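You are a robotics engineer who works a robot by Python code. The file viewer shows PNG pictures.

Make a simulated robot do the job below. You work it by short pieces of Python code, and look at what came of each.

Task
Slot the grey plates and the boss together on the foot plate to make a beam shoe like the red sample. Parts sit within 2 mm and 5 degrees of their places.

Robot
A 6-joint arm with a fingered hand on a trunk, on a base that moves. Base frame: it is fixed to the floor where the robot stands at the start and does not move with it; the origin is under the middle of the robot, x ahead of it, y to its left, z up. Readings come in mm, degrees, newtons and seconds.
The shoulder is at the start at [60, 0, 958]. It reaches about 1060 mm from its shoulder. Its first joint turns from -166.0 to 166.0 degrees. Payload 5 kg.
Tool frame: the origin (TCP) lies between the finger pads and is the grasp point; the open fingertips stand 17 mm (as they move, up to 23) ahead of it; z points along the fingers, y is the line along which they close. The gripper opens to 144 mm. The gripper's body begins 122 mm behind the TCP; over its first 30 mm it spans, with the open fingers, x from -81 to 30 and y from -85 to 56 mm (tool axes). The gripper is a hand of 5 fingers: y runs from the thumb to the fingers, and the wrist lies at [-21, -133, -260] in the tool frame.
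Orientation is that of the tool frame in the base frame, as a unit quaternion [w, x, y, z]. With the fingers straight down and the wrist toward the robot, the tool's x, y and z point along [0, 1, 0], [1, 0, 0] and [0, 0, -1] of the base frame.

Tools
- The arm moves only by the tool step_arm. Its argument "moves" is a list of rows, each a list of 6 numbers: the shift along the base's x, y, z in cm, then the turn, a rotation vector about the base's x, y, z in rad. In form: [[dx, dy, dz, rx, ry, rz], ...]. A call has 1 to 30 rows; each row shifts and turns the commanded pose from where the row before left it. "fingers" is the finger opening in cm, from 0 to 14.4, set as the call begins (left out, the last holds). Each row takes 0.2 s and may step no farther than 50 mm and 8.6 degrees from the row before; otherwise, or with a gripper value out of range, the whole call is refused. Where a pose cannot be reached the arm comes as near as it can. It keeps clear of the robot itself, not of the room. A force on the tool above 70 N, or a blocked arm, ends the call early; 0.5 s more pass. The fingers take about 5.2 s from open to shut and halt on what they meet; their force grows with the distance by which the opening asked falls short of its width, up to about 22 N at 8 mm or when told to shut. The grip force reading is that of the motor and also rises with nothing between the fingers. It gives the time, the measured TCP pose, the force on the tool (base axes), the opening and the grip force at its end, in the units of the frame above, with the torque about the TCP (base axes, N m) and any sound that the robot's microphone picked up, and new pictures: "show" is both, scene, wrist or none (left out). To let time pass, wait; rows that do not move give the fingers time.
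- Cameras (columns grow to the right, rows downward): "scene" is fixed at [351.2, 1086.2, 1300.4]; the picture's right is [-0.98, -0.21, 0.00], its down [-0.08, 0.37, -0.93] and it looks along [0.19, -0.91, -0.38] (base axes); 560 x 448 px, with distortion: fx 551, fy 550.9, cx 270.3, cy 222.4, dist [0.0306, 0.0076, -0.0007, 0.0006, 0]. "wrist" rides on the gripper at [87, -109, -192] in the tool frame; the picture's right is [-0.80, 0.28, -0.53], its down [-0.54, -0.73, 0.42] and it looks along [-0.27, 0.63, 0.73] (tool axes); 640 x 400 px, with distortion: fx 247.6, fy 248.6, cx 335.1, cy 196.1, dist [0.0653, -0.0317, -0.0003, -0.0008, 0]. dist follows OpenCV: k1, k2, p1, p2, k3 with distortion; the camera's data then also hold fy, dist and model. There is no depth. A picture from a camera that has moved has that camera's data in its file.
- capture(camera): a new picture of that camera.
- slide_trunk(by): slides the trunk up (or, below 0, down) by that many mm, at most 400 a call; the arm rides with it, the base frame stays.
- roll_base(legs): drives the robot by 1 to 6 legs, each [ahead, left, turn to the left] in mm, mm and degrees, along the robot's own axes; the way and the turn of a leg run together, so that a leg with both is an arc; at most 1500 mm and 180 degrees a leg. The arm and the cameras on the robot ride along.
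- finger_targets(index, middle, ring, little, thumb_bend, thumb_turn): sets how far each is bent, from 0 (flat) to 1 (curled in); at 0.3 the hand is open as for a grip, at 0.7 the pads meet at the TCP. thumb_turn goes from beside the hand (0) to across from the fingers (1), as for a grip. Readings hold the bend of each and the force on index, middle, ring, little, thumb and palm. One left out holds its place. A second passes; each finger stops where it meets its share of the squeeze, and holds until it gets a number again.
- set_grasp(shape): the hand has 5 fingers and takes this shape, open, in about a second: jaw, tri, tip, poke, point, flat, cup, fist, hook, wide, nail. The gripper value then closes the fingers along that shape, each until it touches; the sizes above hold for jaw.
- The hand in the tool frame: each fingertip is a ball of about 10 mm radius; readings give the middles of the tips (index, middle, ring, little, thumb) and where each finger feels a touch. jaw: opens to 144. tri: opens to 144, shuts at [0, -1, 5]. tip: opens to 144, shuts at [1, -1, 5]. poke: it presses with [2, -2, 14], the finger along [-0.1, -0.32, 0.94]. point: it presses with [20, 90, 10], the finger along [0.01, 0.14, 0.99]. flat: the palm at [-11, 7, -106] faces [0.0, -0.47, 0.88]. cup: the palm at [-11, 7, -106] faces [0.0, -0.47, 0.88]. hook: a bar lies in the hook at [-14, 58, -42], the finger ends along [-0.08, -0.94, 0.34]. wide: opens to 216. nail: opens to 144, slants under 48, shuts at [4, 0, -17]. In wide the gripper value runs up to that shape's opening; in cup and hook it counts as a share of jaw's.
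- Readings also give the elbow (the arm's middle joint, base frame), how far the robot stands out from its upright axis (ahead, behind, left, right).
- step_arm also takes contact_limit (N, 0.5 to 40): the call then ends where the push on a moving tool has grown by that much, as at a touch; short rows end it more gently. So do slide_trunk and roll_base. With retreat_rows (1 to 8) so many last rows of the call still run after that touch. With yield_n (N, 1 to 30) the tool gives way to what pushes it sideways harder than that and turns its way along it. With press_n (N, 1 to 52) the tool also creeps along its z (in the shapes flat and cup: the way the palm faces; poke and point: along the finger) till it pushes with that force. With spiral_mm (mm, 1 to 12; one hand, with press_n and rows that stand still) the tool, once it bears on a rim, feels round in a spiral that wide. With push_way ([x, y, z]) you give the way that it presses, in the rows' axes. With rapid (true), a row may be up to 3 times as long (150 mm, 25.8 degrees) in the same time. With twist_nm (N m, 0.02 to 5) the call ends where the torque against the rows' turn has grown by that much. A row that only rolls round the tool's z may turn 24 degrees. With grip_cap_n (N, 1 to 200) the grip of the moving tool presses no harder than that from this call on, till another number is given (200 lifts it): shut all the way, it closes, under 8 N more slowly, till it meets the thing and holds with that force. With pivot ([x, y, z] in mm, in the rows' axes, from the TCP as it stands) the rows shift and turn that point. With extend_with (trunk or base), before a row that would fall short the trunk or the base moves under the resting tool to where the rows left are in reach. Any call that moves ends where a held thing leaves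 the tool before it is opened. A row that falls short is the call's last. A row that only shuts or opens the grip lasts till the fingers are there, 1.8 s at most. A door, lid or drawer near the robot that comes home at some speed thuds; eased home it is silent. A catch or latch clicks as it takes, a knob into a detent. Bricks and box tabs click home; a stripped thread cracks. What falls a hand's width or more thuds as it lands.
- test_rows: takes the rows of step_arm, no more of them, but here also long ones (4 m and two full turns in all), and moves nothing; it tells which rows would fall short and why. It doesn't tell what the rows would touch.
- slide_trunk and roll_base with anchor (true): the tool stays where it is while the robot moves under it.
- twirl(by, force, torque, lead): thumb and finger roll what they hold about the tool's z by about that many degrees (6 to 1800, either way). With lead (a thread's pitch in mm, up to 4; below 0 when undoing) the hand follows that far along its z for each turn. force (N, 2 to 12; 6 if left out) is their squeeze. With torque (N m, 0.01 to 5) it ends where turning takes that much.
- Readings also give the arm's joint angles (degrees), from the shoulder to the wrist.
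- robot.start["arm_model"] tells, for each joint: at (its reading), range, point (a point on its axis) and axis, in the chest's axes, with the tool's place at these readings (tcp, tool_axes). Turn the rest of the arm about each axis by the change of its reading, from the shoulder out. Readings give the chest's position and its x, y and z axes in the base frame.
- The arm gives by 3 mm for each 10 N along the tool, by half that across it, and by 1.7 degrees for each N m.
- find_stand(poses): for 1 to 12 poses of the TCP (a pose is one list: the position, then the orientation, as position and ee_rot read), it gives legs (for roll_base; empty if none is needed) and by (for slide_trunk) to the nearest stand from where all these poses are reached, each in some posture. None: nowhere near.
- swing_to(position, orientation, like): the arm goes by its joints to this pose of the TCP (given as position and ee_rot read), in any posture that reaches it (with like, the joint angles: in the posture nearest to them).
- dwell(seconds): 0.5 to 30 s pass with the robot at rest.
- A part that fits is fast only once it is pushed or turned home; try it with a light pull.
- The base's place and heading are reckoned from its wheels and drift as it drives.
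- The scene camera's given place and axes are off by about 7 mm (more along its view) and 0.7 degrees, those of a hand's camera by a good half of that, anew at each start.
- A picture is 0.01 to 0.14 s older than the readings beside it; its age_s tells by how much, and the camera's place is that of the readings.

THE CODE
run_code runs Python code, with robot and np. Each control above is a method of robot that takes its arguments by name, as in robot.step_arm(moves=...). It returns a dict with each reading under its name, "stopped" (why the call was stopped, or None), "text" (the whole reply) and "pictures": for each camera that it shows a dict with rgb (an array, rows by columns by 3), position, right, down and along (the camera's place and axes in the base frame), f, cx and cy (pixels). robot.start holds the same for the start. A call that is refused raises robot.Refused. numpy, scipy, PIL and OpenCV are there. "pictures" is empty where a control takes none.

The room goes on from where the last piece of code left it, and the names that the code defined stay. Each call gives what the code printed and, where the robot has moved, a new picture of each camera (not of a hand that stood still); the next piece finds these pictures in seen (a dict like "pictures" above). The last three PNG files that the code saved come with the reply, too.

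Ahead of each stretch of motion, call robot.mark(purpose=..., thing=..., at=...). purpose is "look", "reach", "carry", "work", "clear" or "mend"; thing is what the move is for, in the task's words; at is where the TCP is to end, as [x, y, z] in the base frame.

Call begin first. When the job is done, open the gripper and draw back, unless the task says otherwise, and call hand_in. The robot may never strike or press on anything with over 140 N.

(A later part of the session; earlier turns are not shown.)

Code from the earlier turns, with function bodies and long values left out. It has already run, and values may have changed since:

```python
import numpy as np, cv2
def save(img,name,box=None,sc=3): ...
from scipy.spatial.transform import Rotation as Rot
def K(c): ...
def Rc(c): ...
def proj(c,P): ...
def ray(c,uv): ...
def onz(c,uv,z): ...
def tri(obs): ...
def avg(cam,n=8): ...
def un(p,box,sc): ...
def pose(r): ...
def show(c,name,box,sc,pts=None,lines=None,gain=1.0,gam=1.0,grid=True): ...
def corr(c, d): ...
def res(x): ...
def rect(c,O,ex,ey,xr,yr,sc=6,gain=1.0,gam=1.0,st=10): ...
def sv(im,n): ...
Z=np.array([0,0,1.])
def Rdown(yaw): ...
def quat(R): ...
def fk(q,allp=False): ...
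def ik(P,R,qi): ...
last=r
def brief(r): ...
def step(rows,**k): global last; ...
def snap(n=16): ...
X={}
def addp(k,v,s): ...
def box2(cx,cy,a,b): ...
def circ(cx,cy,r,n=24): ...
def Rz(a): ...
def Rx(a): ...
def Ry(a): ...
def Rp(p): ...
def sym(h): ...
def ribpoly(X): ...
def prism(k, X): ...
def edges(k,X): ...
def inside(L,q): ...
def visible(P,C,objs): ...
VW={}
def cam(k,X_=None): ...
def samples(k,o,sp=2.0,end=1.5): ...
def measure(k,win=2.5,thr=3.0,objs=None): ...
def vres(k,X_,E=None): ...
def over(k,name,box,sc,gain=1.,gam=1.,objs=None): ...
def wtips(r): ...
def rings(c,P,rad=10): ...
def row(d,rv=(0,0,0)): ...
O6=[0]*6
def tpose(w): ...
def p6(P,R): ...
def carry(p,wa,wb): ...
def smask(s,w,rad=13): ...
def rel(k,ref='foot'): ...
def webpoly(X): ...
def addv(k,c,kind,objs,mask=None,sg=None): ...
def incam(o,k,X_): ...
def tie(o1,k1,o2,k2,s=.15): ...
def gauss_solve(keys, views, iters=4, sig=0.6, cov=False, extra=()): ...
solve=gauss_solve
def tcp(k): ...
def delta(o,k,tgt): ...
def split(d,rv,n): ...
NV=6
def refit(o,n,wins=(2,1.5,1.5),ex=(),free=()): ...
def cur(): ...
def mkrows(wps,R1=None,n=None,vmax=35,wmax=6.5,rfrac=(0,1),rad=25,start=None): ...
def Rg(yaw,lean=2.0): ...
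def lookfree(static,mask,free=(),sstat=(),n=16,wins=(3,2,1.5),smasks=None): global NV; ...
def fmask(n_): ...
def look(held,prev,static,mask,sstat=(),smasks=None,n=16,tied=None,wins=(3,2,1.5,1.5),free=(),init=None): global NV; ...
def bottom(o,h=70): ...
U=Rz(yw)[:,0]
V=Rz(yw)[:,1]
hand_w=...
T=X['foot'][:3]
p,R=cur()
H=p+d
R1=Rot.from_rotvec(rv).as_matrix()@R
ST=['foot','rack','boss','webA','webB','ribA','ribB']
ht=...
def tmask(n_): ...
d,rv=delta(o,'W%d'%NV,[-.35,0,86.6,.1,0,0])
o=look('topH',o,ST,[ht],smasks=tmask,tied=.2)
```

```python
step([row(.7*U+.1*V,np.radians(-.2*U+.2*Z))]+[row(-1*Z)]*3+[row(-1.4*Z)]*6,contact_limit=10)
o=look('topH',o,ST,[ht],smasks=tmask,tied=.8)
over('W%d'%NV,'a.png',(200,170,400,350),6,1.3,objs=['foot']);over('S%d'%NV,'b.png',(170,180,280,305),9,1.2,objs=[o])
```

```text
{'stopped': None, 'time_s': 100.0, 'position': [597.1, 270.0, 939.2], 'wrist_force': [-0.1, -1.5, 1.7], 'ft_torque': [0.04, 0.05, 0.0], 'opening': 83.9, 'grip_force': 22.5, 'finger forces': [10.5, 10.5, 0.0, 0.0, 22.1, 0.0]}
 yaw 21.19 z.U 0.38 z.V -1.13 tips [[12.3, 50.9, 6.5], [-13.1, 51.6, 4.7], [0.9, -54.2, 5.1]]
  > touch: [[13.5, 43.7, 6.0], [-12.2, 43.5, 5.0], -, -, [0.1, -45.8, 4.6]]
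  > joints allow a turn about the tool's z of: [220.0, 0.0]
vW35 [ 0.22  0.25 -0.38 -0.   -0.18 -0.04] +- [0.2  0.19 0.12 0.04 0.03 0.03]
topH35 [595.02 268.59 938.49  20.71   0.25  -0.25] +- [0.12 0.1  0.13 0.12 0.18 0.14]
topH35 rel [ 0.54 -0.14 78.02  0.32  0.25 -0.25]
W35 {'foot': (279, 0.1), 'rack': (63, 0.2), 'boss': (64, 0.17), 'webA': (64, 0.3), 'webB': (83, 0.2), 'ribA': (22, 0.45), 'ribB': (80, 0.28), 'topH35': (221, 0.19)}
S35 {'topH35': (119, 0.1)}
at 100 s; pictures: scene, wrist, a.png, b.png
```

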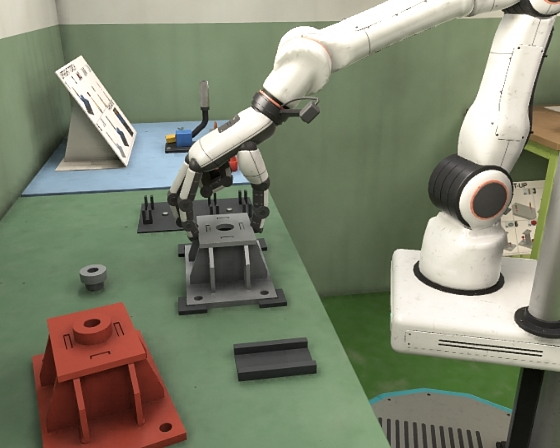

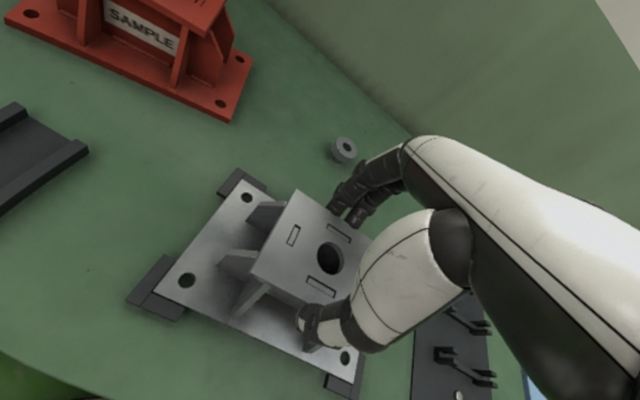

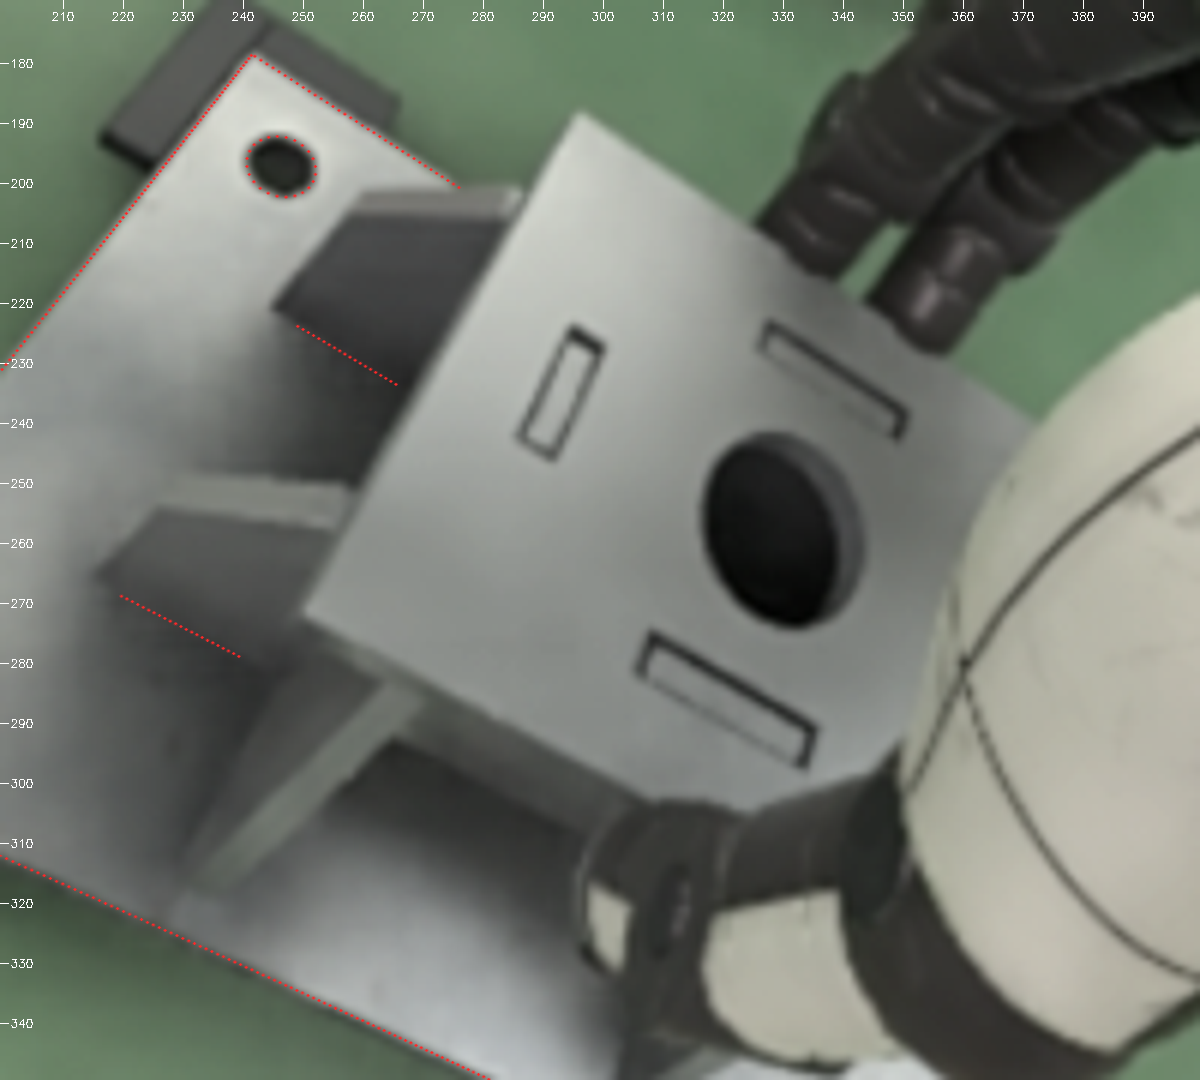

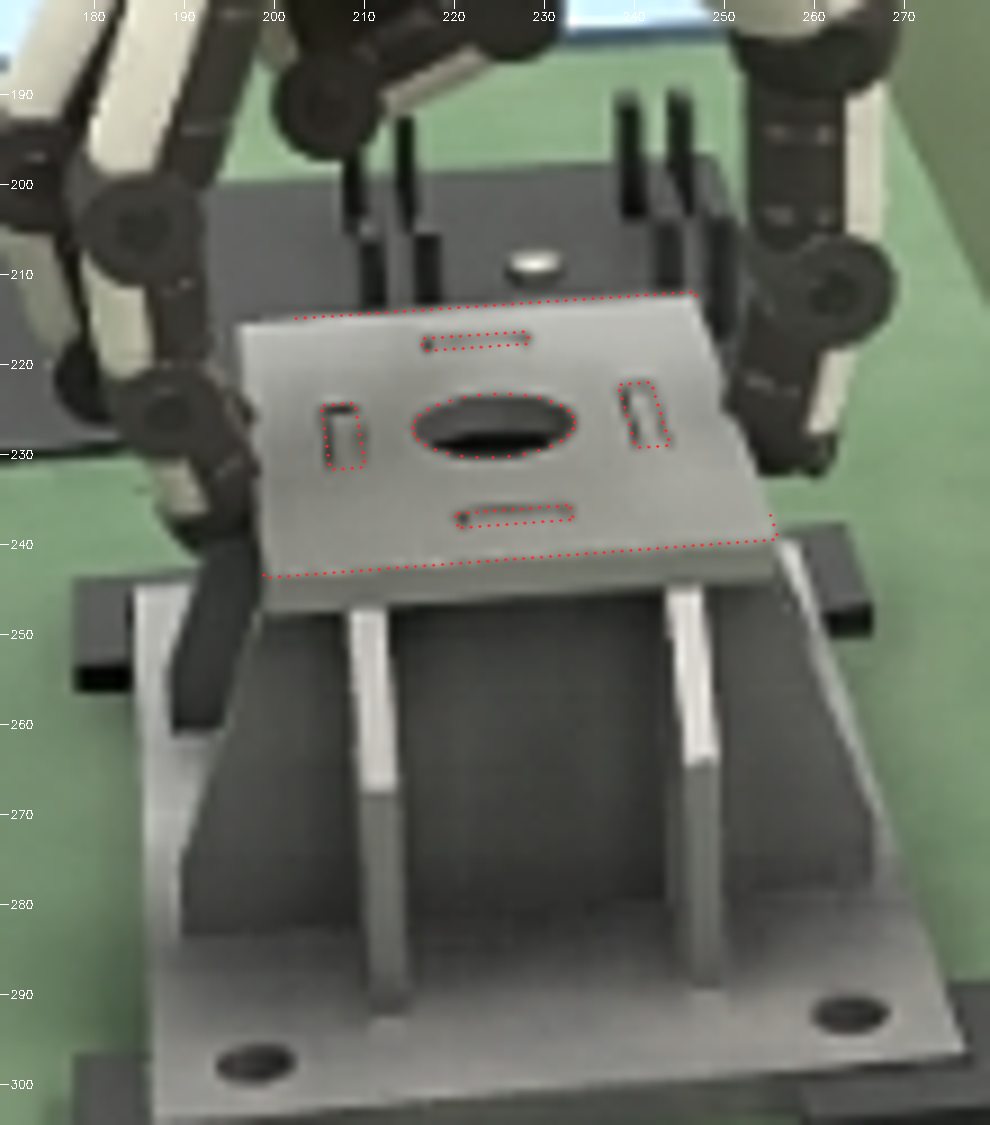

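```python
robot.mark(purpose='clear',thing='grey top plate',at=[595,269,975])
step([row(.6*Z-.3*U),O6,O6,row(1*Z),row(1*Z)],fingers=10.3)
assert max(last['finger forces'])<1
o=look('topH',o,ST,[hand_w],smasks=tmask,init=X[o])
addp('topA',X[o],[5,5,5,3,3,3])
def side(c,P,sc=10):
    d=P-c['position'];d[2]=0;d/=np.linalg.norm(d);e=np.cross(d,Z)
    return [rect(c,P-r_*d,e,Z,(-30,30),(-40,12),sc,gam=.6,st=5) for r_ in(21,14.7)]
sv(np.vstack([np.hstack(side(cam(k),X['boss'][:3])) for k in('S0','W10')]),'a.png')
```

```text
{'stopped': None, 'time_s': 103.0, 'position': [595.2, 269.9, 939.3], 'wrist_force': [-1.1, 0.3, 0.6], 'ft_torque': [-0.01, 0.0, -0.01], 'opening': 104.5, 'grip_force': 0.1, 'finger forces': [0.1, 0.0, 0.0, 0.1, 0.1, 0.0]}
 yaw 21.19 z.U 0.31 z.V -1.04 tips [[12.6, 60.4, 5.2], [-12.5, 62.9, 5.6], [-0.8, -63.1, 4.1]]
  > joints allow a turn about the tool's z of: [220.0, 0.0]
vW36 [ 0.54  0.19 -0.29  0.   -0.08  0.06] +- [0.27 0.2  0.13 0.04 0.05 0.03]
topH36 [594.83 268.64 938.52  20.79   0.07  -0.3 ] +- [0.14 0.11 0.13 0.13 0.2  0.14]
topH36 rel [ 0.38 -0.02 78.04  0.4   0.07 -0.3 ]
W36 {'foot': (263, 0.1), 'rack': (37, 0.1), 'boss': (64, 0.21), 'webA': (63, 0.21), 'webB': (81, 0.2), 'ribA': (3, 0.13), 'ribB': (75, 0.19), 'topH36': (210, 0.2)}
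S36 {'topH36': (120, 0.11)}
at 103 s; pictures: scene, wrist, a.png
```

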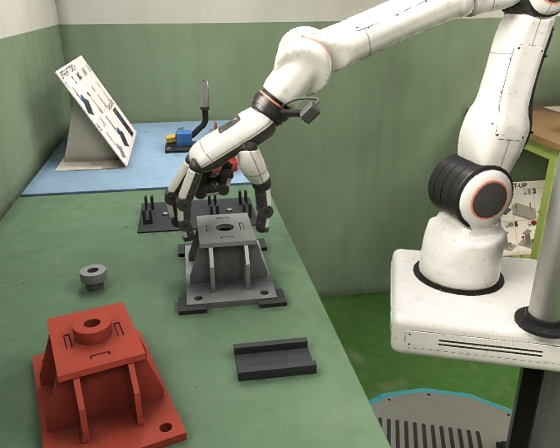

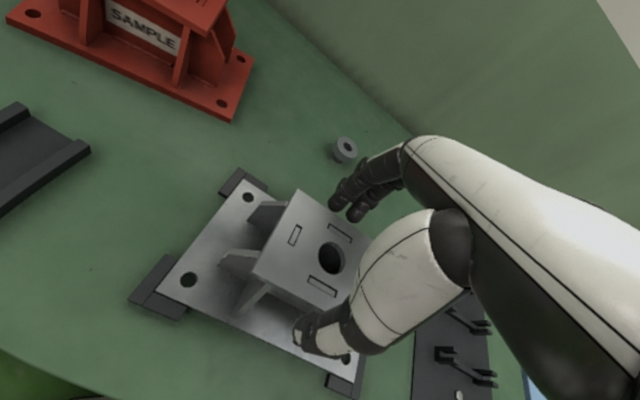

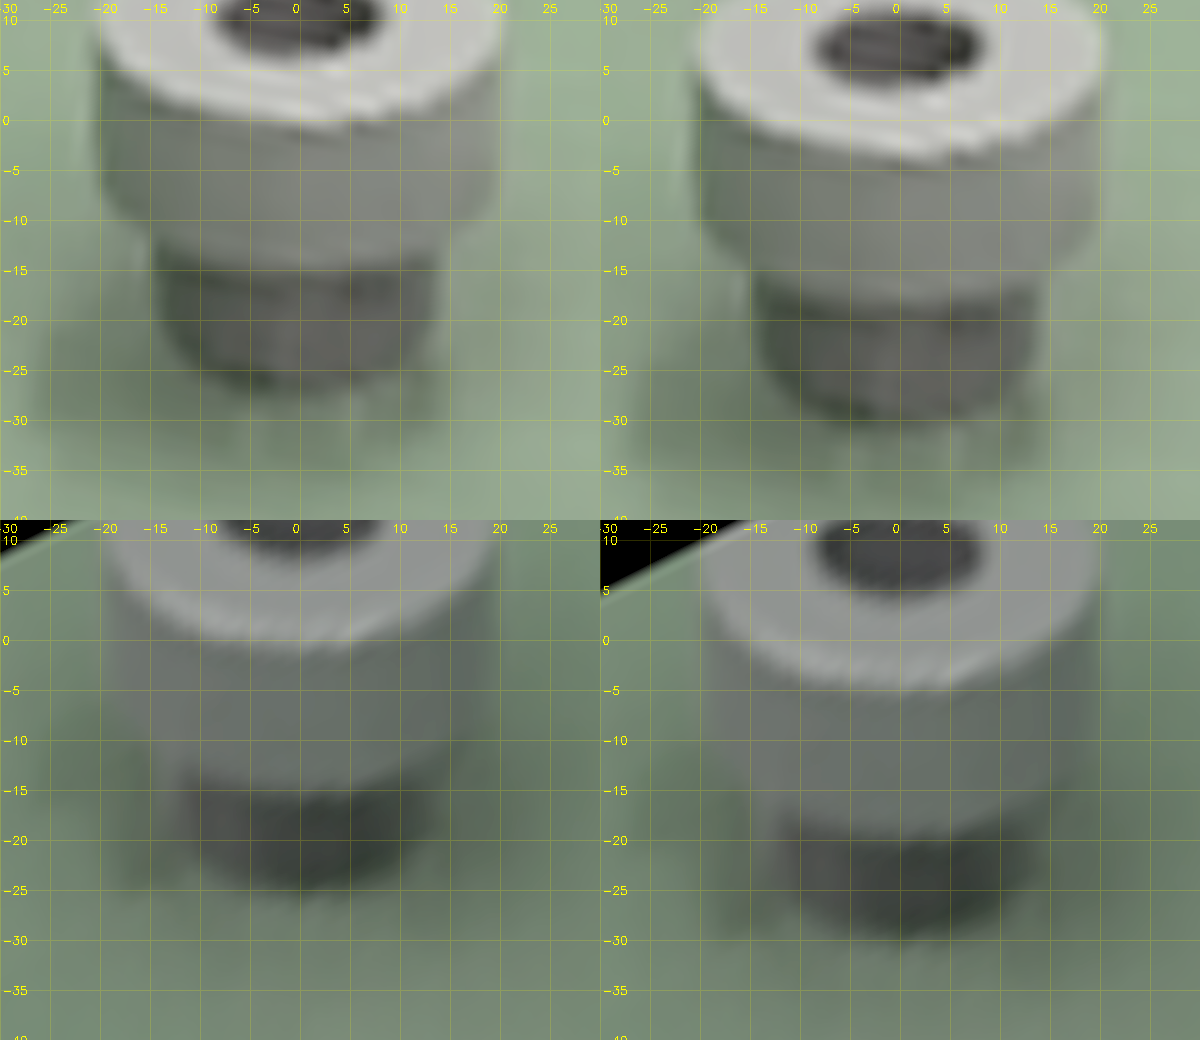

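```python
p,R=cur()
step(split(36*Z,np.zeros(3),3))
G=X['boss'][:3]+[0,0,.7]-.6*U
robot.mark(purpose='reach',thing='boss',at=G.tolist())
p1=p+36*Z
rows=mkrows([p1+70*U+12*Z,np.r_[G[:2],980],G+[0,0,26]],Rg(20.5,0),rad=45,n=13,start=(p1,R))
tr=robot.test_rows(moves=rows.tolist()+[row(-27*Z)])['text'];print(tr);assert 'every row' in tr
step(rows,fingers=5.6)
ST=['foot','rack','boss','webA','webB','ribA','ribB','topA']
hb=[(316,215),(330,185),(345,165),(405,130),(640,130),(640,400),(535,400),(475,292),(440,312),(385,345),(330,340),(300,315),(302,285),(345,284),(350,272),(360,250),(340,244),(320,230)]
lookfree(ST,[hb],sstat=['topA','boss'],free=['topA']);p,R=cur();print(R.T@(X['boss'][:3]-p),rel('topA'))
over('W%d'%NV,'a.png',(200,150,420,400),4,1.3)
```

```text
{'stopped': None, 'time_s': 104.2, 'position': [594.6, 270.8, 976.6], 'wrist_force': [-0.6, -0.3, 0.9], 'ft_torque': [0.02, -0.02, 0.0], 'opening': 104.5, 'grip_force': 0.0, 'finger forces': [0.2, 0.0, 0.0, 0.0, 0.0, 0.0]}
 yaw 21.19 z.U 0.31 z.V -1.04 tips [[12.6, 60.4, 5.2], [-12.5, 62.9, 5.6], [-0.7, -63.2, 5.0]]
  > joints allow a turn about the tool's z of: [220.0, -120.0]
every row is in reach
fingertips at the last pose, as now bent (base frame): [[848.0, 388.0, 875.0], [858.0, 365.0, 875.0], [798.0, 319.0, 959.0], [802.0, 303.0, 969.0], [737.0, 333.0, 876.0]]
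{'stopped': None, 'time_s': 107.8, 'position': [795.1, 355.3, 907.8], 'wrist_force': [1.3, 0.4, -0.5], 'ft_torque': [0.0, -0.03, 0.01], 'opening': 55.0, 'grip_force': 0.0, 'finger forces': [0.0, 0.0, 0.0, 0.0, 0.0, 0.0]}
 yaw 20.36 z.U 0.26 z.V -0.38 tips [[13.5, 37.6, 6.5], [-11.4, 38.4, 5.1], [0.2, -39.1, 4.2]]
  > joints allow a turn about the tool's z of: [110.0, -100.0]
vW37 [ 0.29  0.04  0.23 -0.    0.02 -0.  ] +- [0.46 0.49 0.69 0.1  0.1  0.12]
topA [594.87 268.79 938.63  20.69   0.21  -0.14] +- [0.86 2.81 1.24 0.37 0.38 0.17]
W37 {'boss': (64, 0.18)}
S37 {'topA': (146, 0.11), 'boss': (64, 0.1)}
[-0.46  0.49 27.33] [ 0.47  0.1  78.16  0.3   0.21 -0.14]
at 108 s; pictures: scene, wrist, a.png
```

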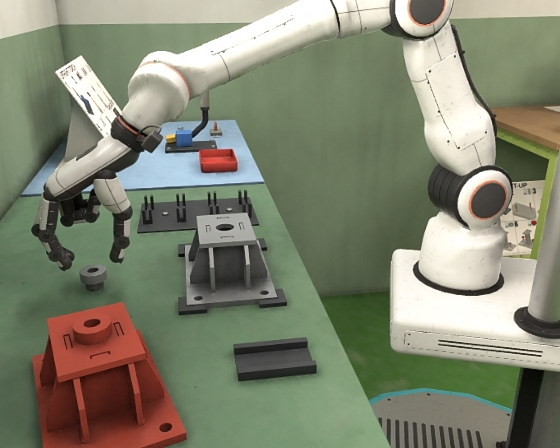

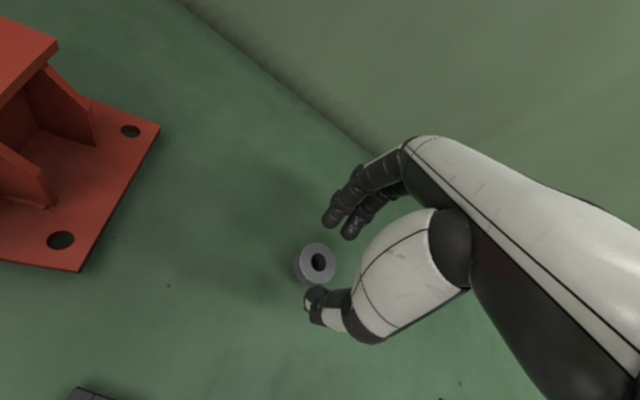

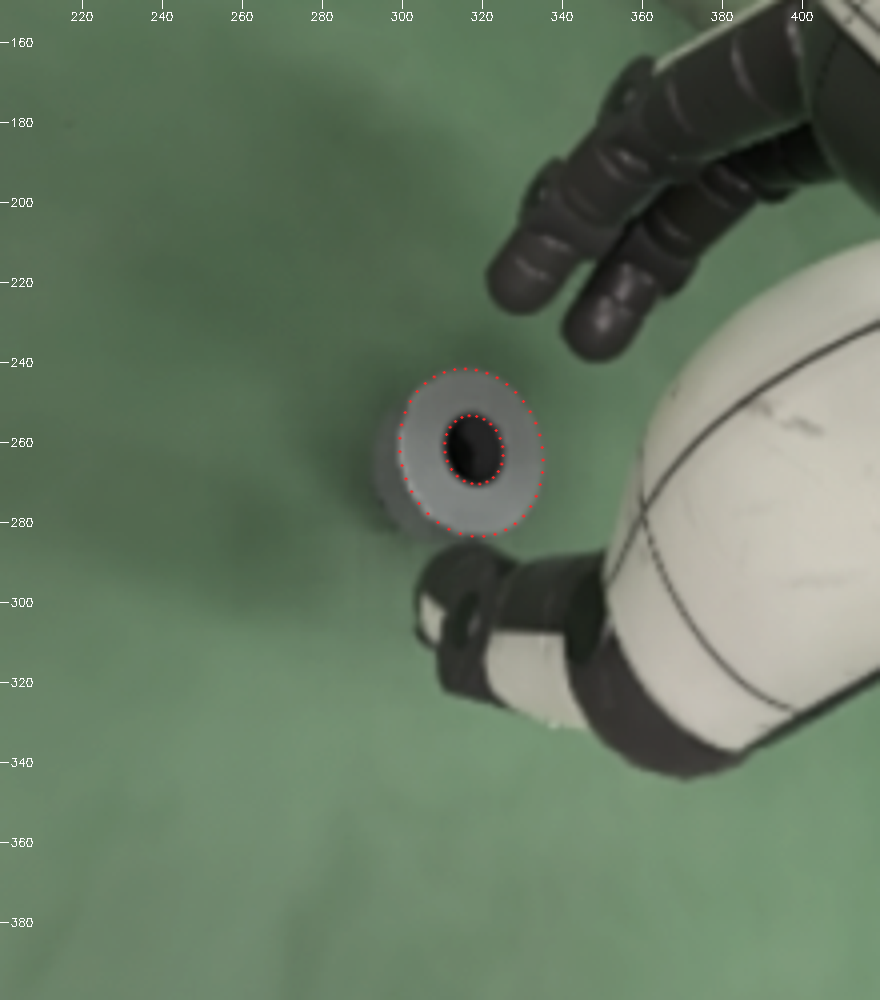

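```python
step(split(-26.7*Z-.9*V,np.zeros(3),4))
lookfree(ST,[hb]);p,R=cur();print(R.T@(X['boss'][:3]-p),p)
c=cam('S%d'%NV);show(c,'a.png',(40,240,145,310),10,lines=rings(c,np.array(last['fingertips'])[[0,1,4]]@R.T+p),gam=.7)
```

```text
{'stopped': None, 'time_s': 109.0, 'position': [796.6, 353.6, 880.7], 'wrist_force': [-0.6, -0.5, -0.6], 'ft_torque': [-0.01, 0.01, 0.0], 'opening': 55.0, 'grip_force': 0.0, 'finger forces': [0.0, 0.0, 0.0, 0.0, 0.0, 0.0]}
 yaw 20.36 z.U 0.10 z.V -0.35 tips [[13.5, 37.6, 6.5], [-11.4, 38.4, 5.1], [0.2, -39.1, 4.2]]
  > joints allow a turn about the tool's z of: [110.0, 0.0]
vW38 [ 0.88  0.44  0.11 -0.04  0.07 -0.01] +- [0.43 0.46 0.7  0.1  0.1  0.12]
W38 {'boss': (55, 0.18)}
S38 {}
[ 0.91  0.27 -0.06] [796.48 353.59 881.7 ]
at 109 s; pictures: scene, wrist, a.png
```

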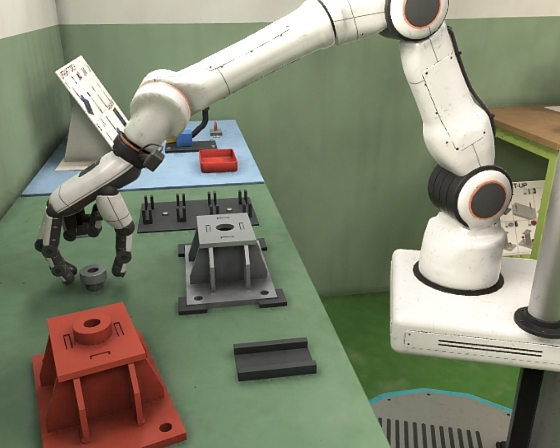

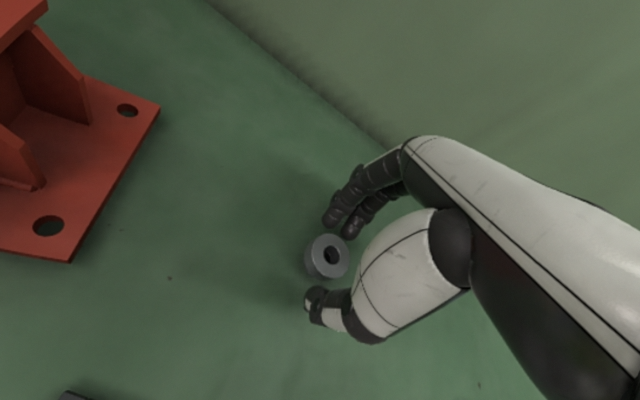

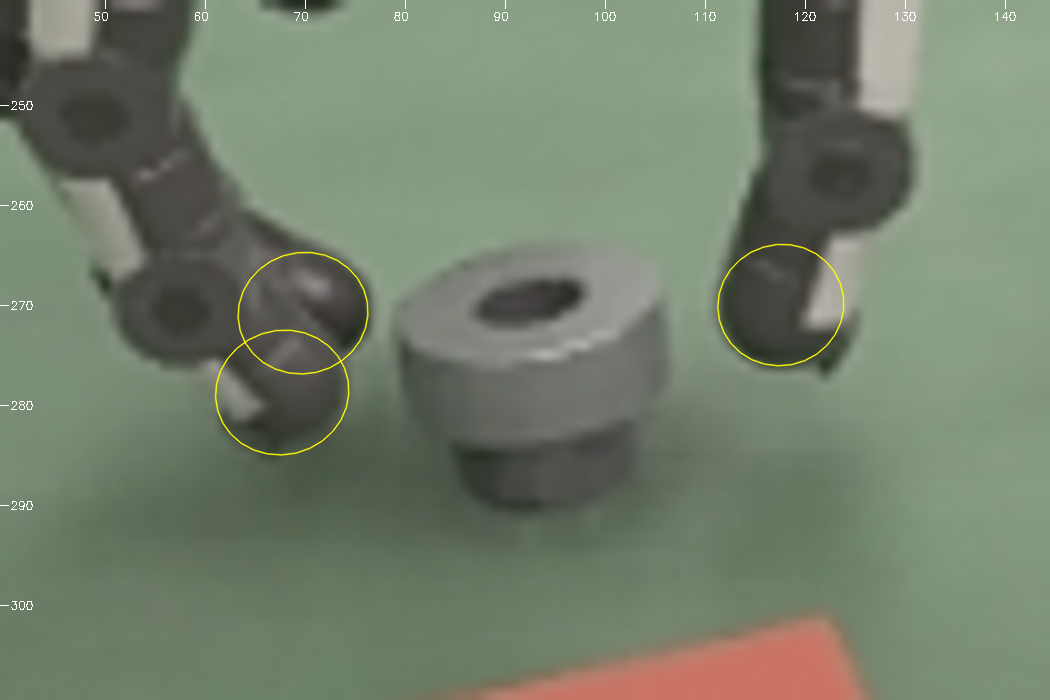

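```python
step([O6]*5,fingers=0,grip_cap_n=14)
```

```text
{'stopped': None, 'time_s': 111.4, 'position': [796.7, 353.5, 880.7], 'wrist_force': [0.0, 0.5, 0.9], 'ft_torque': [0.01, -0.05, 0.02], 'opening': 33.7, 'grip_force': 9.7, 'finger forces': [6.0, 3.6, 0.1, 0.0, 9.1, 0.0]}
 yaw 20.36 z.U 0.20 z.V -0.28 tips [[12.9, 26.5, 5.7], [-11.6, 25.5, 5.3], [-0.1, -29.1, 4.2]]
  > mean force: [-0.05, -0.03, 0.31]
  > touch: [[10.0, 19.1, 6.1], [-8.4, 17.6, 5.2], -, -, [-0.6, -20.8, 3.8]]
  > joints allow a turn about the tool's z of: [110.0, 0.0]
at 111 s; pictures: scene, wrist
```

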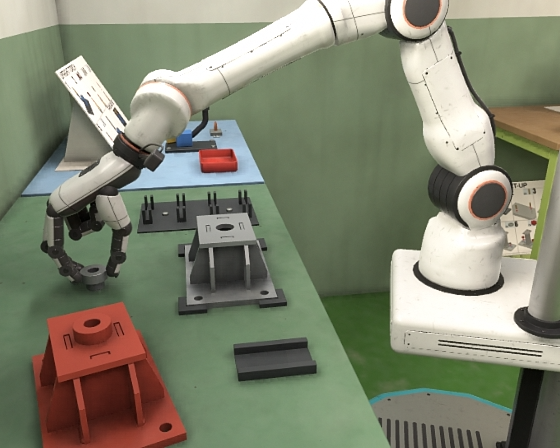

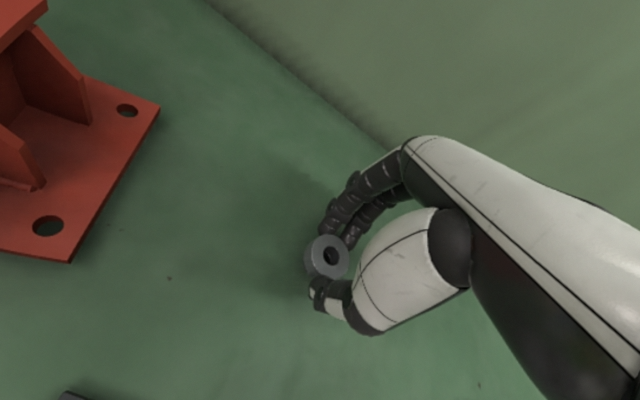

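```python
_edges,_visible=edges,visible
addp('cyld',[15,30,14.4],[1,1,.5])
def edges(k,X):
    if not k.startswith('cyl'):return _edges(k,X)
    p=X[k];h,H,r2=X['cyld'];L=[np.c_[circ(0,0,r_,n),np.full(n,z)] for r_,z,n in((X['boss'][3],0,60),(X['boss'][4],0,30),(X['boss'][3],-h,60),(r2,-H,48))]
    R=Rp(p);return np.vstack(L)@R.T+p[:3],np.vstack([np.roll(l,-1,0) for l in L])@R.T+p[:3]
def visible(P,C,objs):
    v=_visible(P,C,[k for k in objs if not k.startswith('cyl')]);D=C-P;D/=np.linalg.norm(D,axis=1)[:,None]
    for k in objs:
        if k.startswith('cyl'):
            R=Rp(X[k]);p=(P-X[k][:3])@R;d=D@R;h,H,r2=X['cyld']
            for z,r_ in[(z,X['boss'][3]) for z in np.linspace(-.1,-h+.3,8)]+[(z,r2) for z in np.linspace(-h,-H+.3,8)]:
                t=(z-p[:,2])/d[:,2];v&=~((t>.05)&(np.linalg.norm(p[:,:2]+t[:,None]*d[:,:2],axis=1)<r_-.05))
    return v
addp('cyl0',np.r_[X['boss'][:3],X['foot'][3],0,0],[.01]*6)
for k in('S0','W10','W23','W25'):
    VW['c'+k]=dict(c=VW[k]['c'],kind=VW[k]['kind'],objs=['cyl0'],mask=[],obs={})
    if 'v'+k in X:X['vc'+k]=X['v'+k]
for win in(2,1.5):
    for k in('cS0','cW10','cW23','cW25'):measure(k,win)
    solve(['cyld'],['cS0','cW10','cW23','cW25'],cov=True)
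T=X['topA'][:3]
robot.mark(purpose='carry',thing='boss',at=[T[0],T[1],954])
d,rv=delta('cyl0','W38',[.4,0,119,0,0,0]);p,R=cur();H=p+d
step(mkrows([np.r_[p[:2],1005],np.r_[H[:2],1005],H],None,n=18,rad=45,start=(p,R)))
ST=['foot','rack','webA','webB','ribA','ribB','topA']
hb=[(316,232),(320,205),(345,170),(405,130),(640,130),(640,400),(535,400),(475,292),(440,312),(382,340),(335,334),(306,305),(305,285),(315,273),(330,275),(335,279),(351,276),(360,250),(348,252),(337,238),(322,236)]
def bmask(n_):
    p,R=tcp('W%d'%n_);return rings(cam('S%d'%n_),np.array(last['fingertips'])[[0,1,4]]@R.T+p,11)
o=look('cylH','cyl0',ST,[hb],smasks=bmask,n=24,wins=(4,3,2,1.5,1.5));print(bottom(o,30))
over('W%d'%NV,'a.png',(230,190,400,340),7,1.3,objs=[o,'topA']);over('S%d'%NV,'b.png',(185,170,270,255),11,1.2,objs=[o,'topA'])
```

```text
cyld [15.06 30.5  14.15] +- [0.14 0.31 0.27]
cyld [15.07 30.55 14.11] +- [0.14 0.31 0.27]
{'stopped': None, 'time_s': 116.2, 'position': [593.7, 266.8, 979.0], 'wrist_force': [-0.6, -0.5, -1.5], 'ft_torque': [-0.04, -0.01, 0.02], 'opening': 32.3, 'grip_force': 13.9, 'finger forces': [7.7, 5.8, 0.1, 0.0, 11.8, 0.1]}
 yaw 20.27 z.U -0.06 z.V -0.32 tips [[12.0, 25.2, 5.3], [-11.6, 25.5, 5.3], [-0.1, -29.1, 4.2]]
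  > touch: [[9.3, 19.0, 6.7], [-8.4, 18.5, 4.4], -, -, [-0.6, -19.9, 4.1]]
  > joints allow a turn about the tool's z of: [220.0, -120.0]
vW39 [ 2.22 -0.47  0.4  -0.06 -0.06 -0.05] +- [0.18 0.21 0.16 0.04 0.03 0.03]
cylH39 [594.78 268.15 978.99  20.45   1.81  -1.53] +- [0.15 0.16 0.16 3.   0.48 0.43]
cylH39 rel [  0.16  -0.47 118.52   0.06   1.81  -1.53]
W39 {'foot': (280, 0.1), 'rack': (77, 0.2), 'webA': (47, 0.2), 'webB': (80, 0.2), 'ribA': (52, 0.2), 'ribB': (67, 0.26), 'topA': (185, 0.2), 'cylH39': (93, 0.2)}
S39 {'cylH39': (118, 0.2)}
[-0.79 -1.27 88.54]
at 116 s; pictures: scene, wrist, a.png, b.png
```

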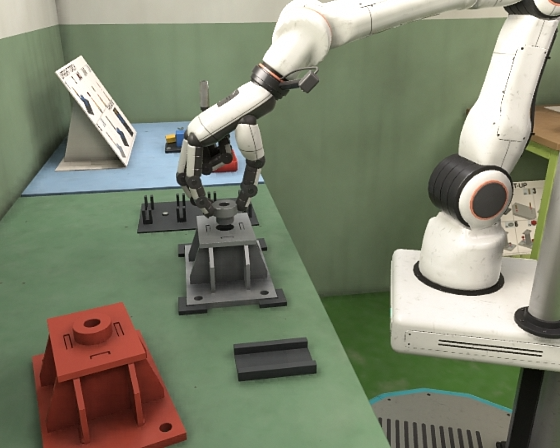

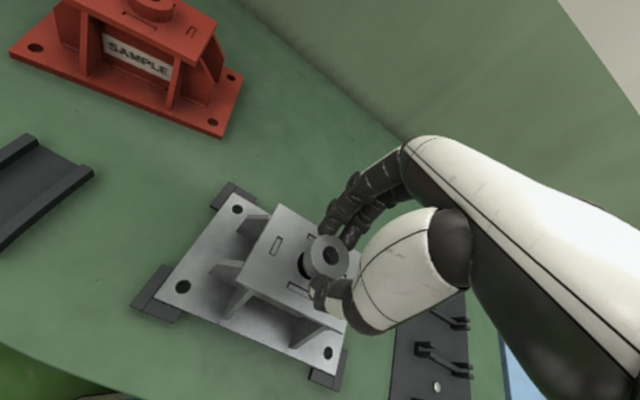

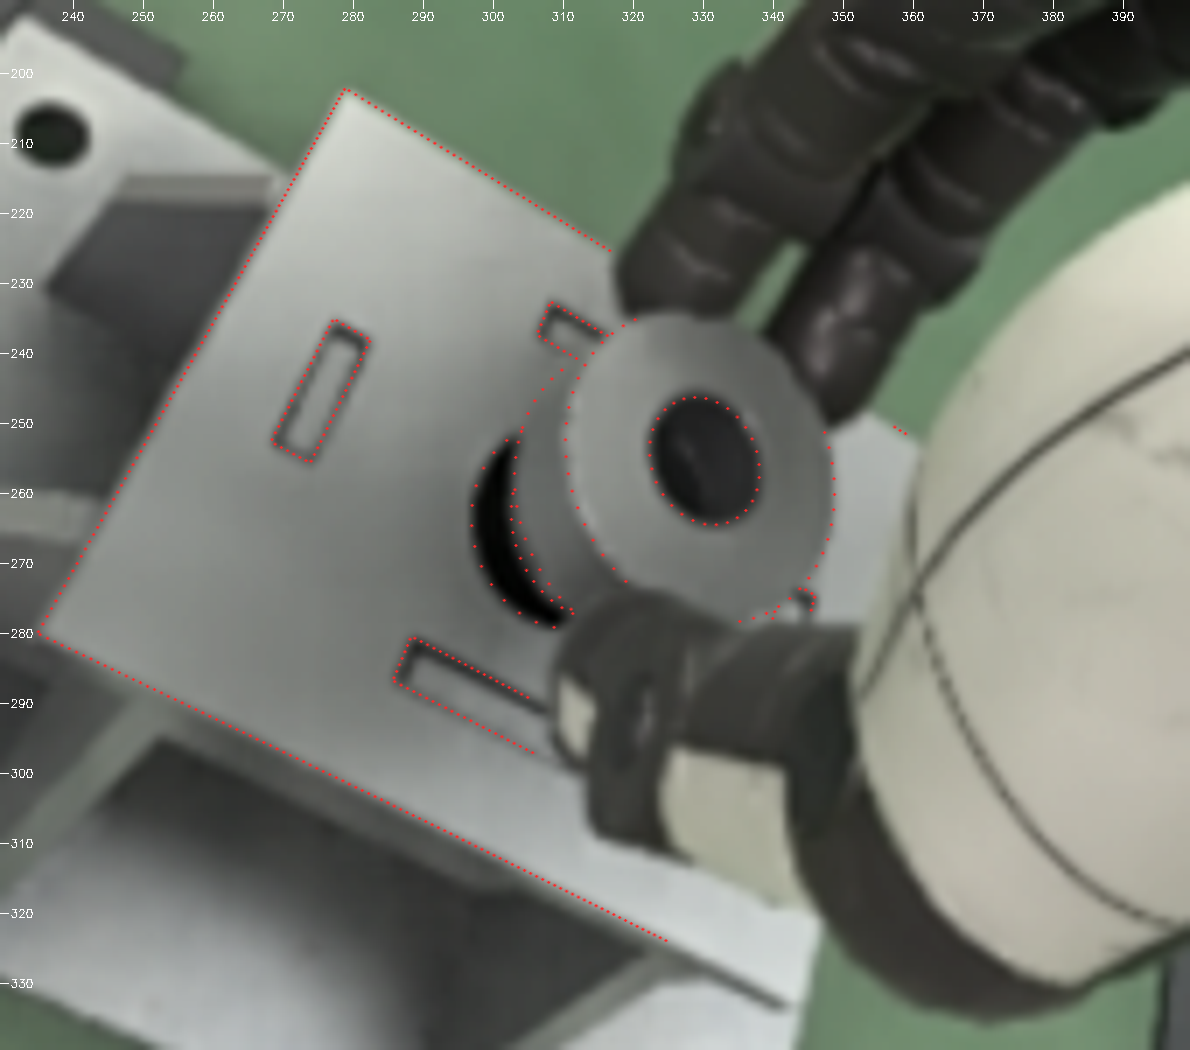

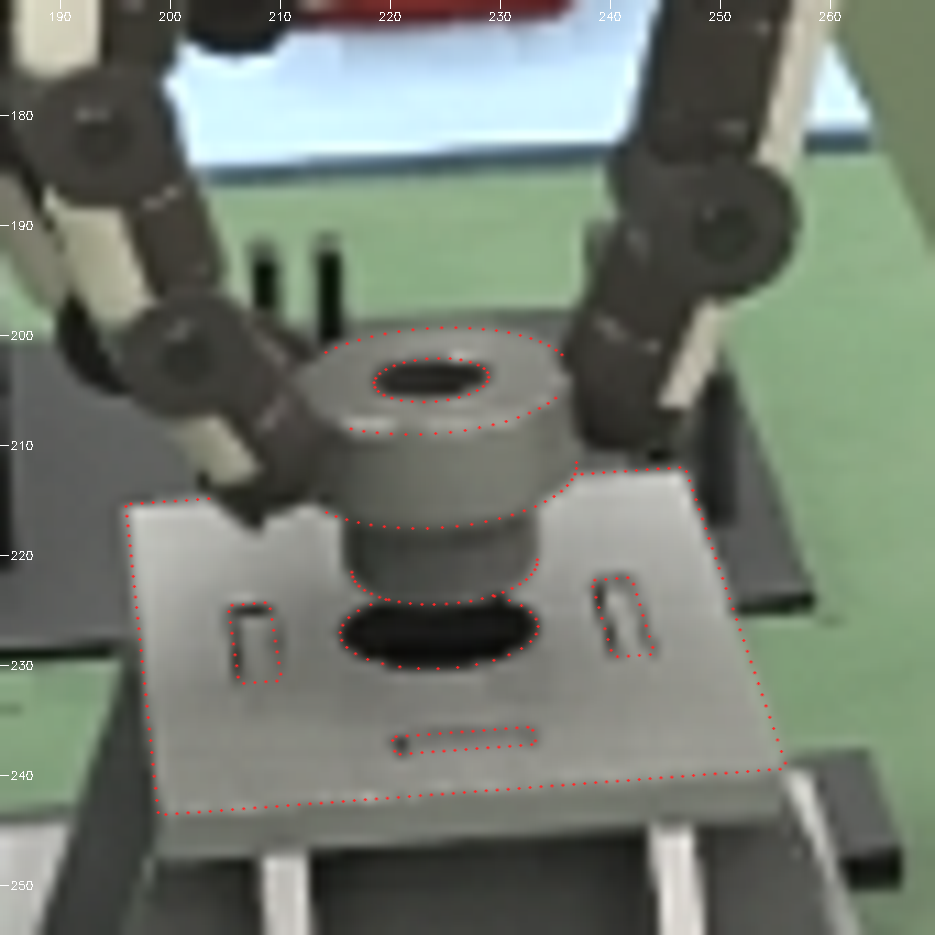

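```python
_measure=measure
def measure(k,win=2.5,thr=3.0,objs=None):
    _measure(k,win,thr,objs)
    if k[0]=='W':
        for o_,ob in list(VW[k]['obs'].items()):
            if o_.startswith('cyl'):VW[k]['obs'][o_]=tuple(a[ob[0]<150] for a in ob)
VW['S39']['objs'].append('topA')
refit(o,NV,(2,1.5,1.5),free=['topA']);print(bottom(o,30),rel('topA'))
h=rel('topA')
d,rv=delta(o,'W%d'%NV,[h[0],h[1],110.6,rel(o)[3],0,0]);print(d,np.degrees(rv))
step(split(d,rv,3))
o=look('cylH',o,ST,[hb],smasks=bmask,tied=.3);print(bottom(o,30))
over('S%d'%NV,'b.png',(185,170,270,255),11,1.2,objs=[o,'topA'])
```

```text
vW39 [ 2.06 -0.18  0.33 -0.02 -0.03 -0.03] +- [0.22 0.28 0.18 0.05 0.04 0.03]
cylH39 [594.77 268.1  978.97  20.45   1.1   -1.77] +- [0.17 0.17 0.16 3.   0.6  0.48]
topA [594.8  268.69 938.44  20.64   0.18  -0.19] +- [0.11 0.11 0.17 0.12 0.23 0.2 ]
cylH39 rel [  0.14  -0.51 118.5    0.06   1.1   -1.77]
W39 {'foot': (280, 0.1), 'rack': (77, 0.21), 'webA': (47, 0.2), 'webB': (81, 0.2), 'ribA': (52, 0.2), 'ribB': (67, 0.3), 'topA': (185, 0.11), 'cylH39': (78, 0.2)}
S39 {'cylH39': (118, 0.19), 'topA': (114, 0.12)}
[-0.44 -1.43 88.52] [ 0.37  0.03 77.96  0.25  0.18 -0.19]
[ 0.02  0.56 -7.93] [ 2.04 -0.42 -0.02]
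{'stopped': None, 'time_s': 117.3, 'position': [593.7, 267.7, 971.8], 'wrist_force': [-0.5, -0.3, -2.4], 'ft_torque': [0.0, 0.04, 0.04], 'opening': 33.1, 'grip_force': 14.2, 'finger forces': [8.2, 4.7, 0.0, 0.0, 12.7, 0.1]}
 yaw 20.35 z.U 1.06 z.V 1.29 tips [[12.6, 25.3, 5.6], [-12.2, 23.7, 5.2], [-0.1, -29.1, 4.2]]
  > touch: [[9.8, 19.9, 4.8], [-8.4, 17.9, 4.9], -, -, [-0.3, -21.3, 4.3]]
  > joints allow a turn about the tool's z of: [220.0, 0.0]
vW40 [ 2.77 -0.33  0.53  0.01 -0.24  0.07] +- [0.17 0.21 0.14 0.04 0.03 0.03]
cylH40 [593.95 268.09 971.48  20.43  -0.05   0.16] +- [0.14 0.14 0.13 0.3  0.27 0.25]
cylH40 rel [ -0.64  -0.23 111.01   0.04  -0.05   0.16]
W40 {'foot': (281, 0.1), 'rack': (84, 0.2), 'webA': (47, 0.2), 'webB': (78, 0.15), 'ribA': (56, 0.12), 'ribB': (65, 0.31), 'topA': (168, 0.2), 'cylH40': (83, 0.2)}
S40 {'cylH40': (117, 0.1)}
[-0.61 -0.14 81.01]
at 117 s; pictures: scene, wrist, b.png
```

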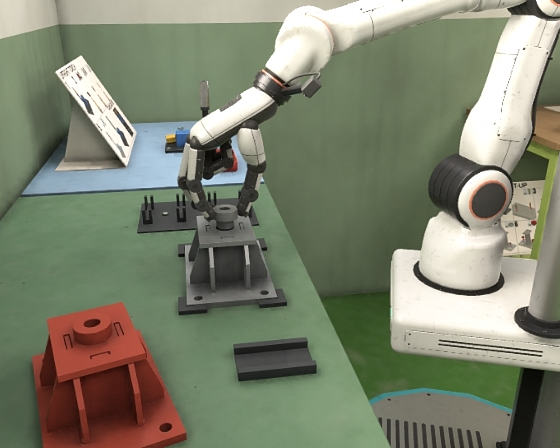

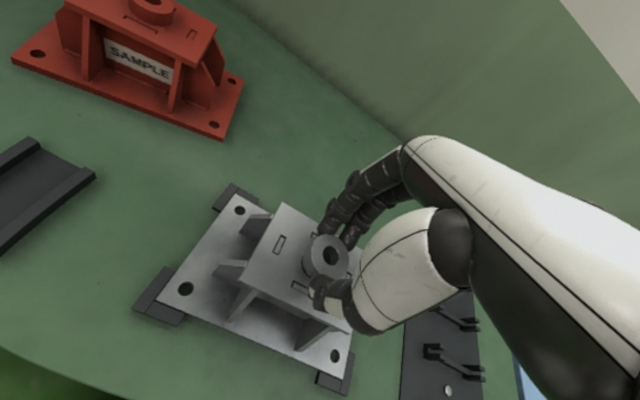

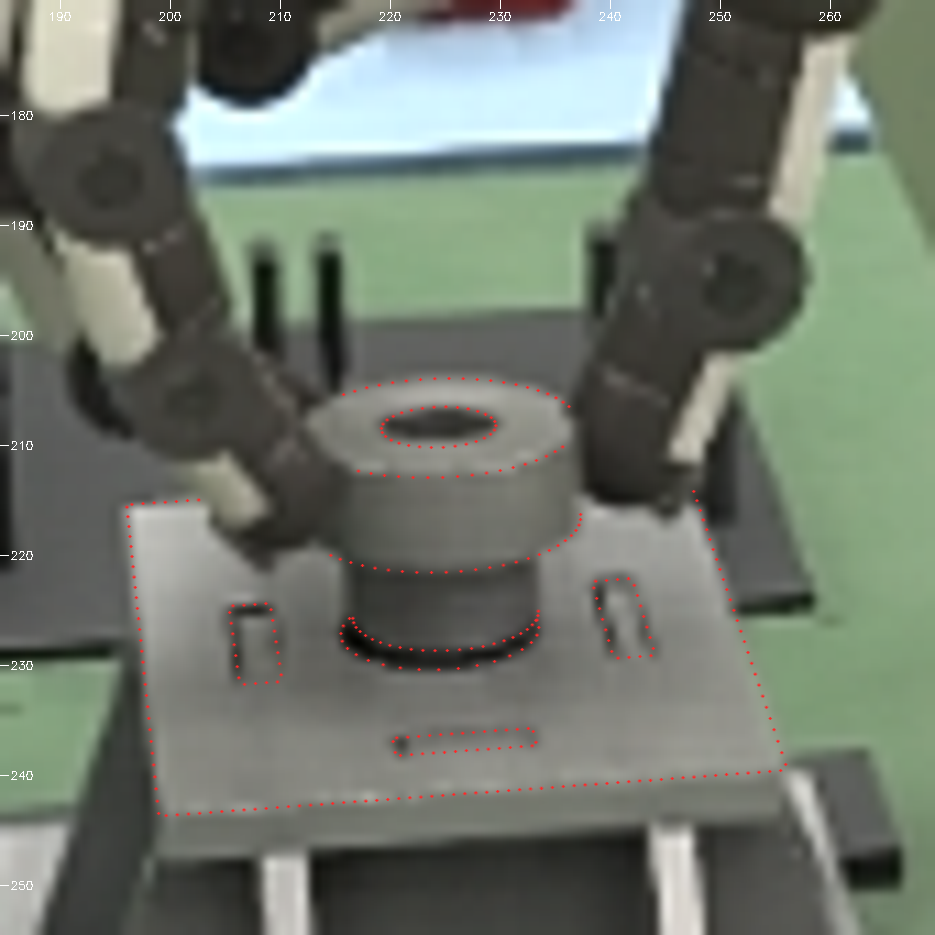

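```python
step([row(.65*U+.15*V-.8*Z)]+[row(-1.2*Z)]*4+[row(-2.5*Z)]*4+[row(-1*Z)]*3,contact_limit=5)
o=look('cylH',o,ST,[hb],smasks=bmask,tied=1);print(bottom(o,30))
over('S%d'%NV,'b.png',(185,170,270,255),11,1.2,objs=[o,'topA'])
```

```text
{'stopped': "stopped in row 7: the force on the tool changed by as much as was asked; the commanded pose now lies on the row's line, as far along as the tool got", 'time_s': 119.2, 'position': [595.3, 269.7, 968.6], 'wrist_force': [0.6, -0.5, -0.1], 'ft_torque': [0.04, -0.01, -0.03], 'opening': 33.1, 'grip_force': 13.3, 'finger forces': [8.8, 5.1, 0.0, 0.0, 13.4, 0.1]}
 yaw 20.35 z.U 1.27 z.V 1.58 tips [[12.6, 25.3, 5.6], [-12.2, 23.7, 5.2], [-0.1, -29.1, 4.2]]
  > touch: [[9.6, 18.5, 4.8], [-7.9, 18.4, 5.0], -, -, [-1.6, -20.9, 5.2]]
  > joints allow a turn about the tool's z of: [220.0, 0.0]
  > stopped in row 7: the force on the tool changed by as much as was asked; the commanded pose now lies on the row's line, as far along as the tool got
vW41 [ 1.8  -0.72 -0.25  0.07 -0.2   0.01] +- [0.17 0.21 0.15 0.04 0.03 0.03]
cylH41 [595.14 269.7  969.28  20.43  -0.77   2.09] +- [0.15 0.15 0.16 0.95 0.5  0.41]
cylH41 rel [  1.04   0.86 108.81   0.03  -0.77   2.09]
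W41 {'foot': (285, 0.1), 'rack': (85, 0.2), 'webA': (48, 0.1), 'webB': (76, 0.15), 'ribA': (54, 0.2), 'ribB': (68, 0.32), 'topA': (161, 0.2), 'cylH41': (85, 0.12)}
S41 {'cylH41': (115, 0.2)}
[ 1.44  1.96 78.83]
at 119 s; pictures: scene, wrist, b.png
```

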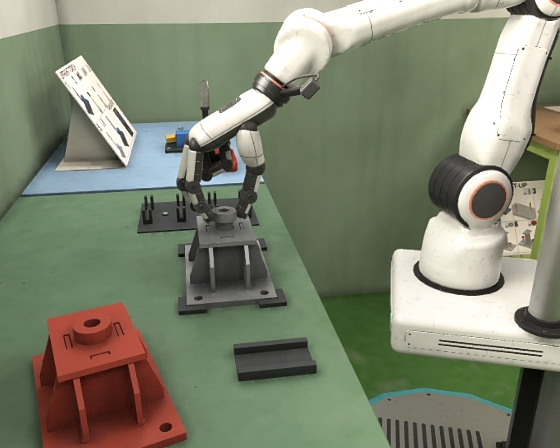

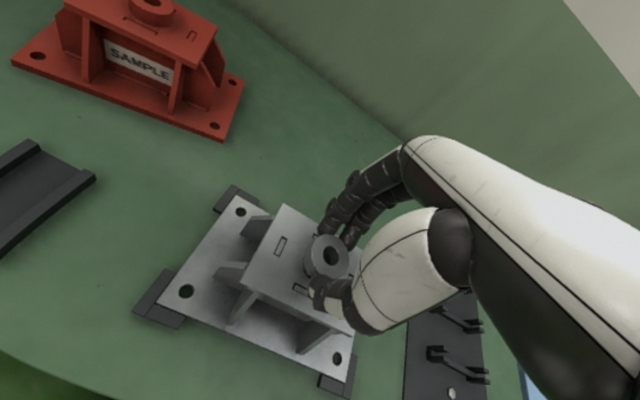

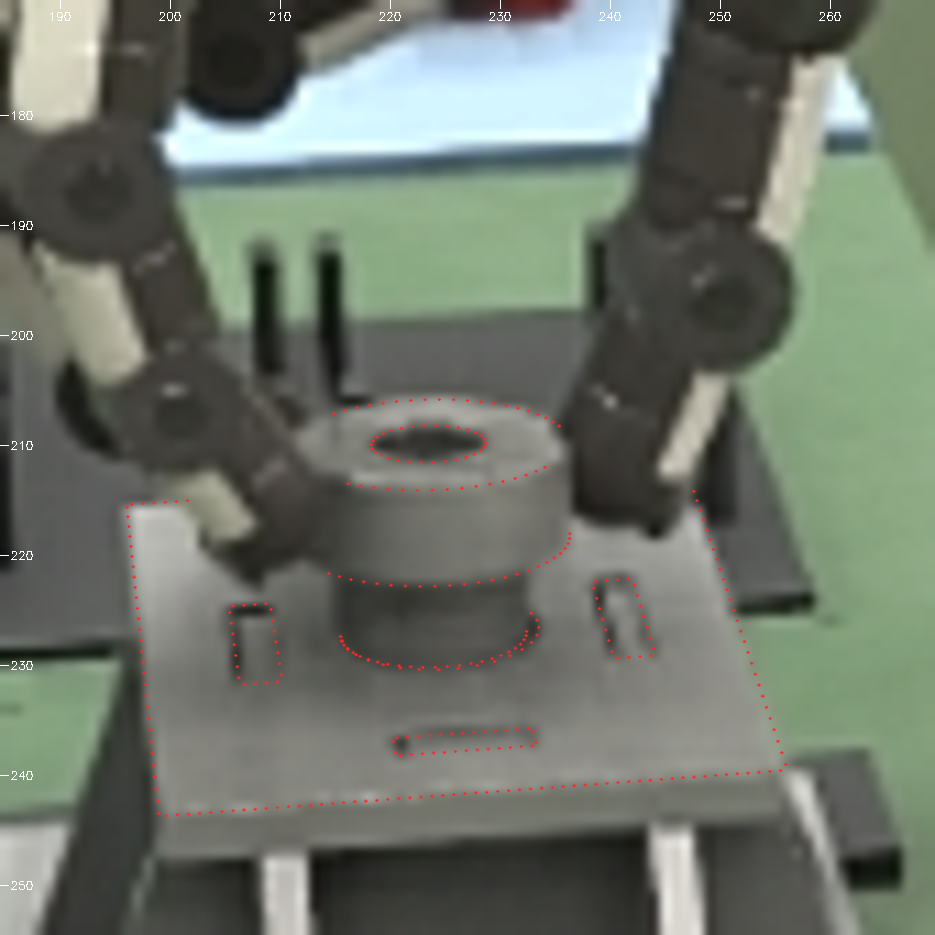

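```python
robot.mark(purpose='mend',thing='boss',at=[T[0],T[1],969.5])
d,rv=delta(o,'W%d'%NV,[h[0],h[1]-.1,109.4,rel(o)[3],-.2,.6]);print(d,np.degrees(rv))
step(split(d,rv,2))
o=look('cylH',o,ST,[hb],smasks=bmask,tied=.7);print(bottom(o,30),h)
over('S%d'%NV,'b.png',(185,170,270,255),11,1.2,objs=[o,'topA'])
```

```text
[-0.31 -1.11  0.61] [-1.59  0.02 -0.01]
{'stopped': None, 'time_s': 119.9, 'position': [594.3, 268.3, 968.1], 'wrist_force': [-0.8, 1.5, -2.7], 'ft_torque': [-0.04, -0.03, 0.04], 'opening': 33.1, 'grip_force': 14.1, 'finger forces': [8.7, 4.8, 0.0, 0.0, 13.1, 0.0]}
 yaw 20.36 z.U 0.73 z.V -0.05 tips [[12.6, 25.3, 5.6], [-12.2, 23.7, 5.2], [-0.1, -29.1, 4.2]]
  > touch: [[10.2, 18.4, 4.8], [-7.6, 18.8, 4.4], -, -, [-0.7, -21.0, 4.0]]
  > joints allow a turn about the tool's z of: [220.0, -120.0]
vW42 [ 2.48  0.42 -0.43 -0.07 -0.2   0.17] +- [0.17 0.21 0.15 0.04 0.03 0.03]
cylH42 [594.47 268.36 969.02  20.4   -0.52   0.94] +- [0.15 0.15 0.15 0.68 0.46 0.37]
cylH42 rel [ -0.06  -0.16 108.55   0.    -0.52   0.94]
W42 {'foot': (282, 0.1), 'rack': (82, 0.2), 'webA': (49, 0.2), 'webB': (79, 0.15), 'ribA': (53, 0.2), 'ribB': (70, 0.33), 'topA': (169, 0.2), 'cylH42': (84, 0.12)}
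S42 {'cylH42': (116, 0.2)}
[ 0.22  0.33 78.56] [ 0.37  0.03 77.96  0.25  0.18 -0.19]
at 120 s; pictures: scene, wrist, b.png
```

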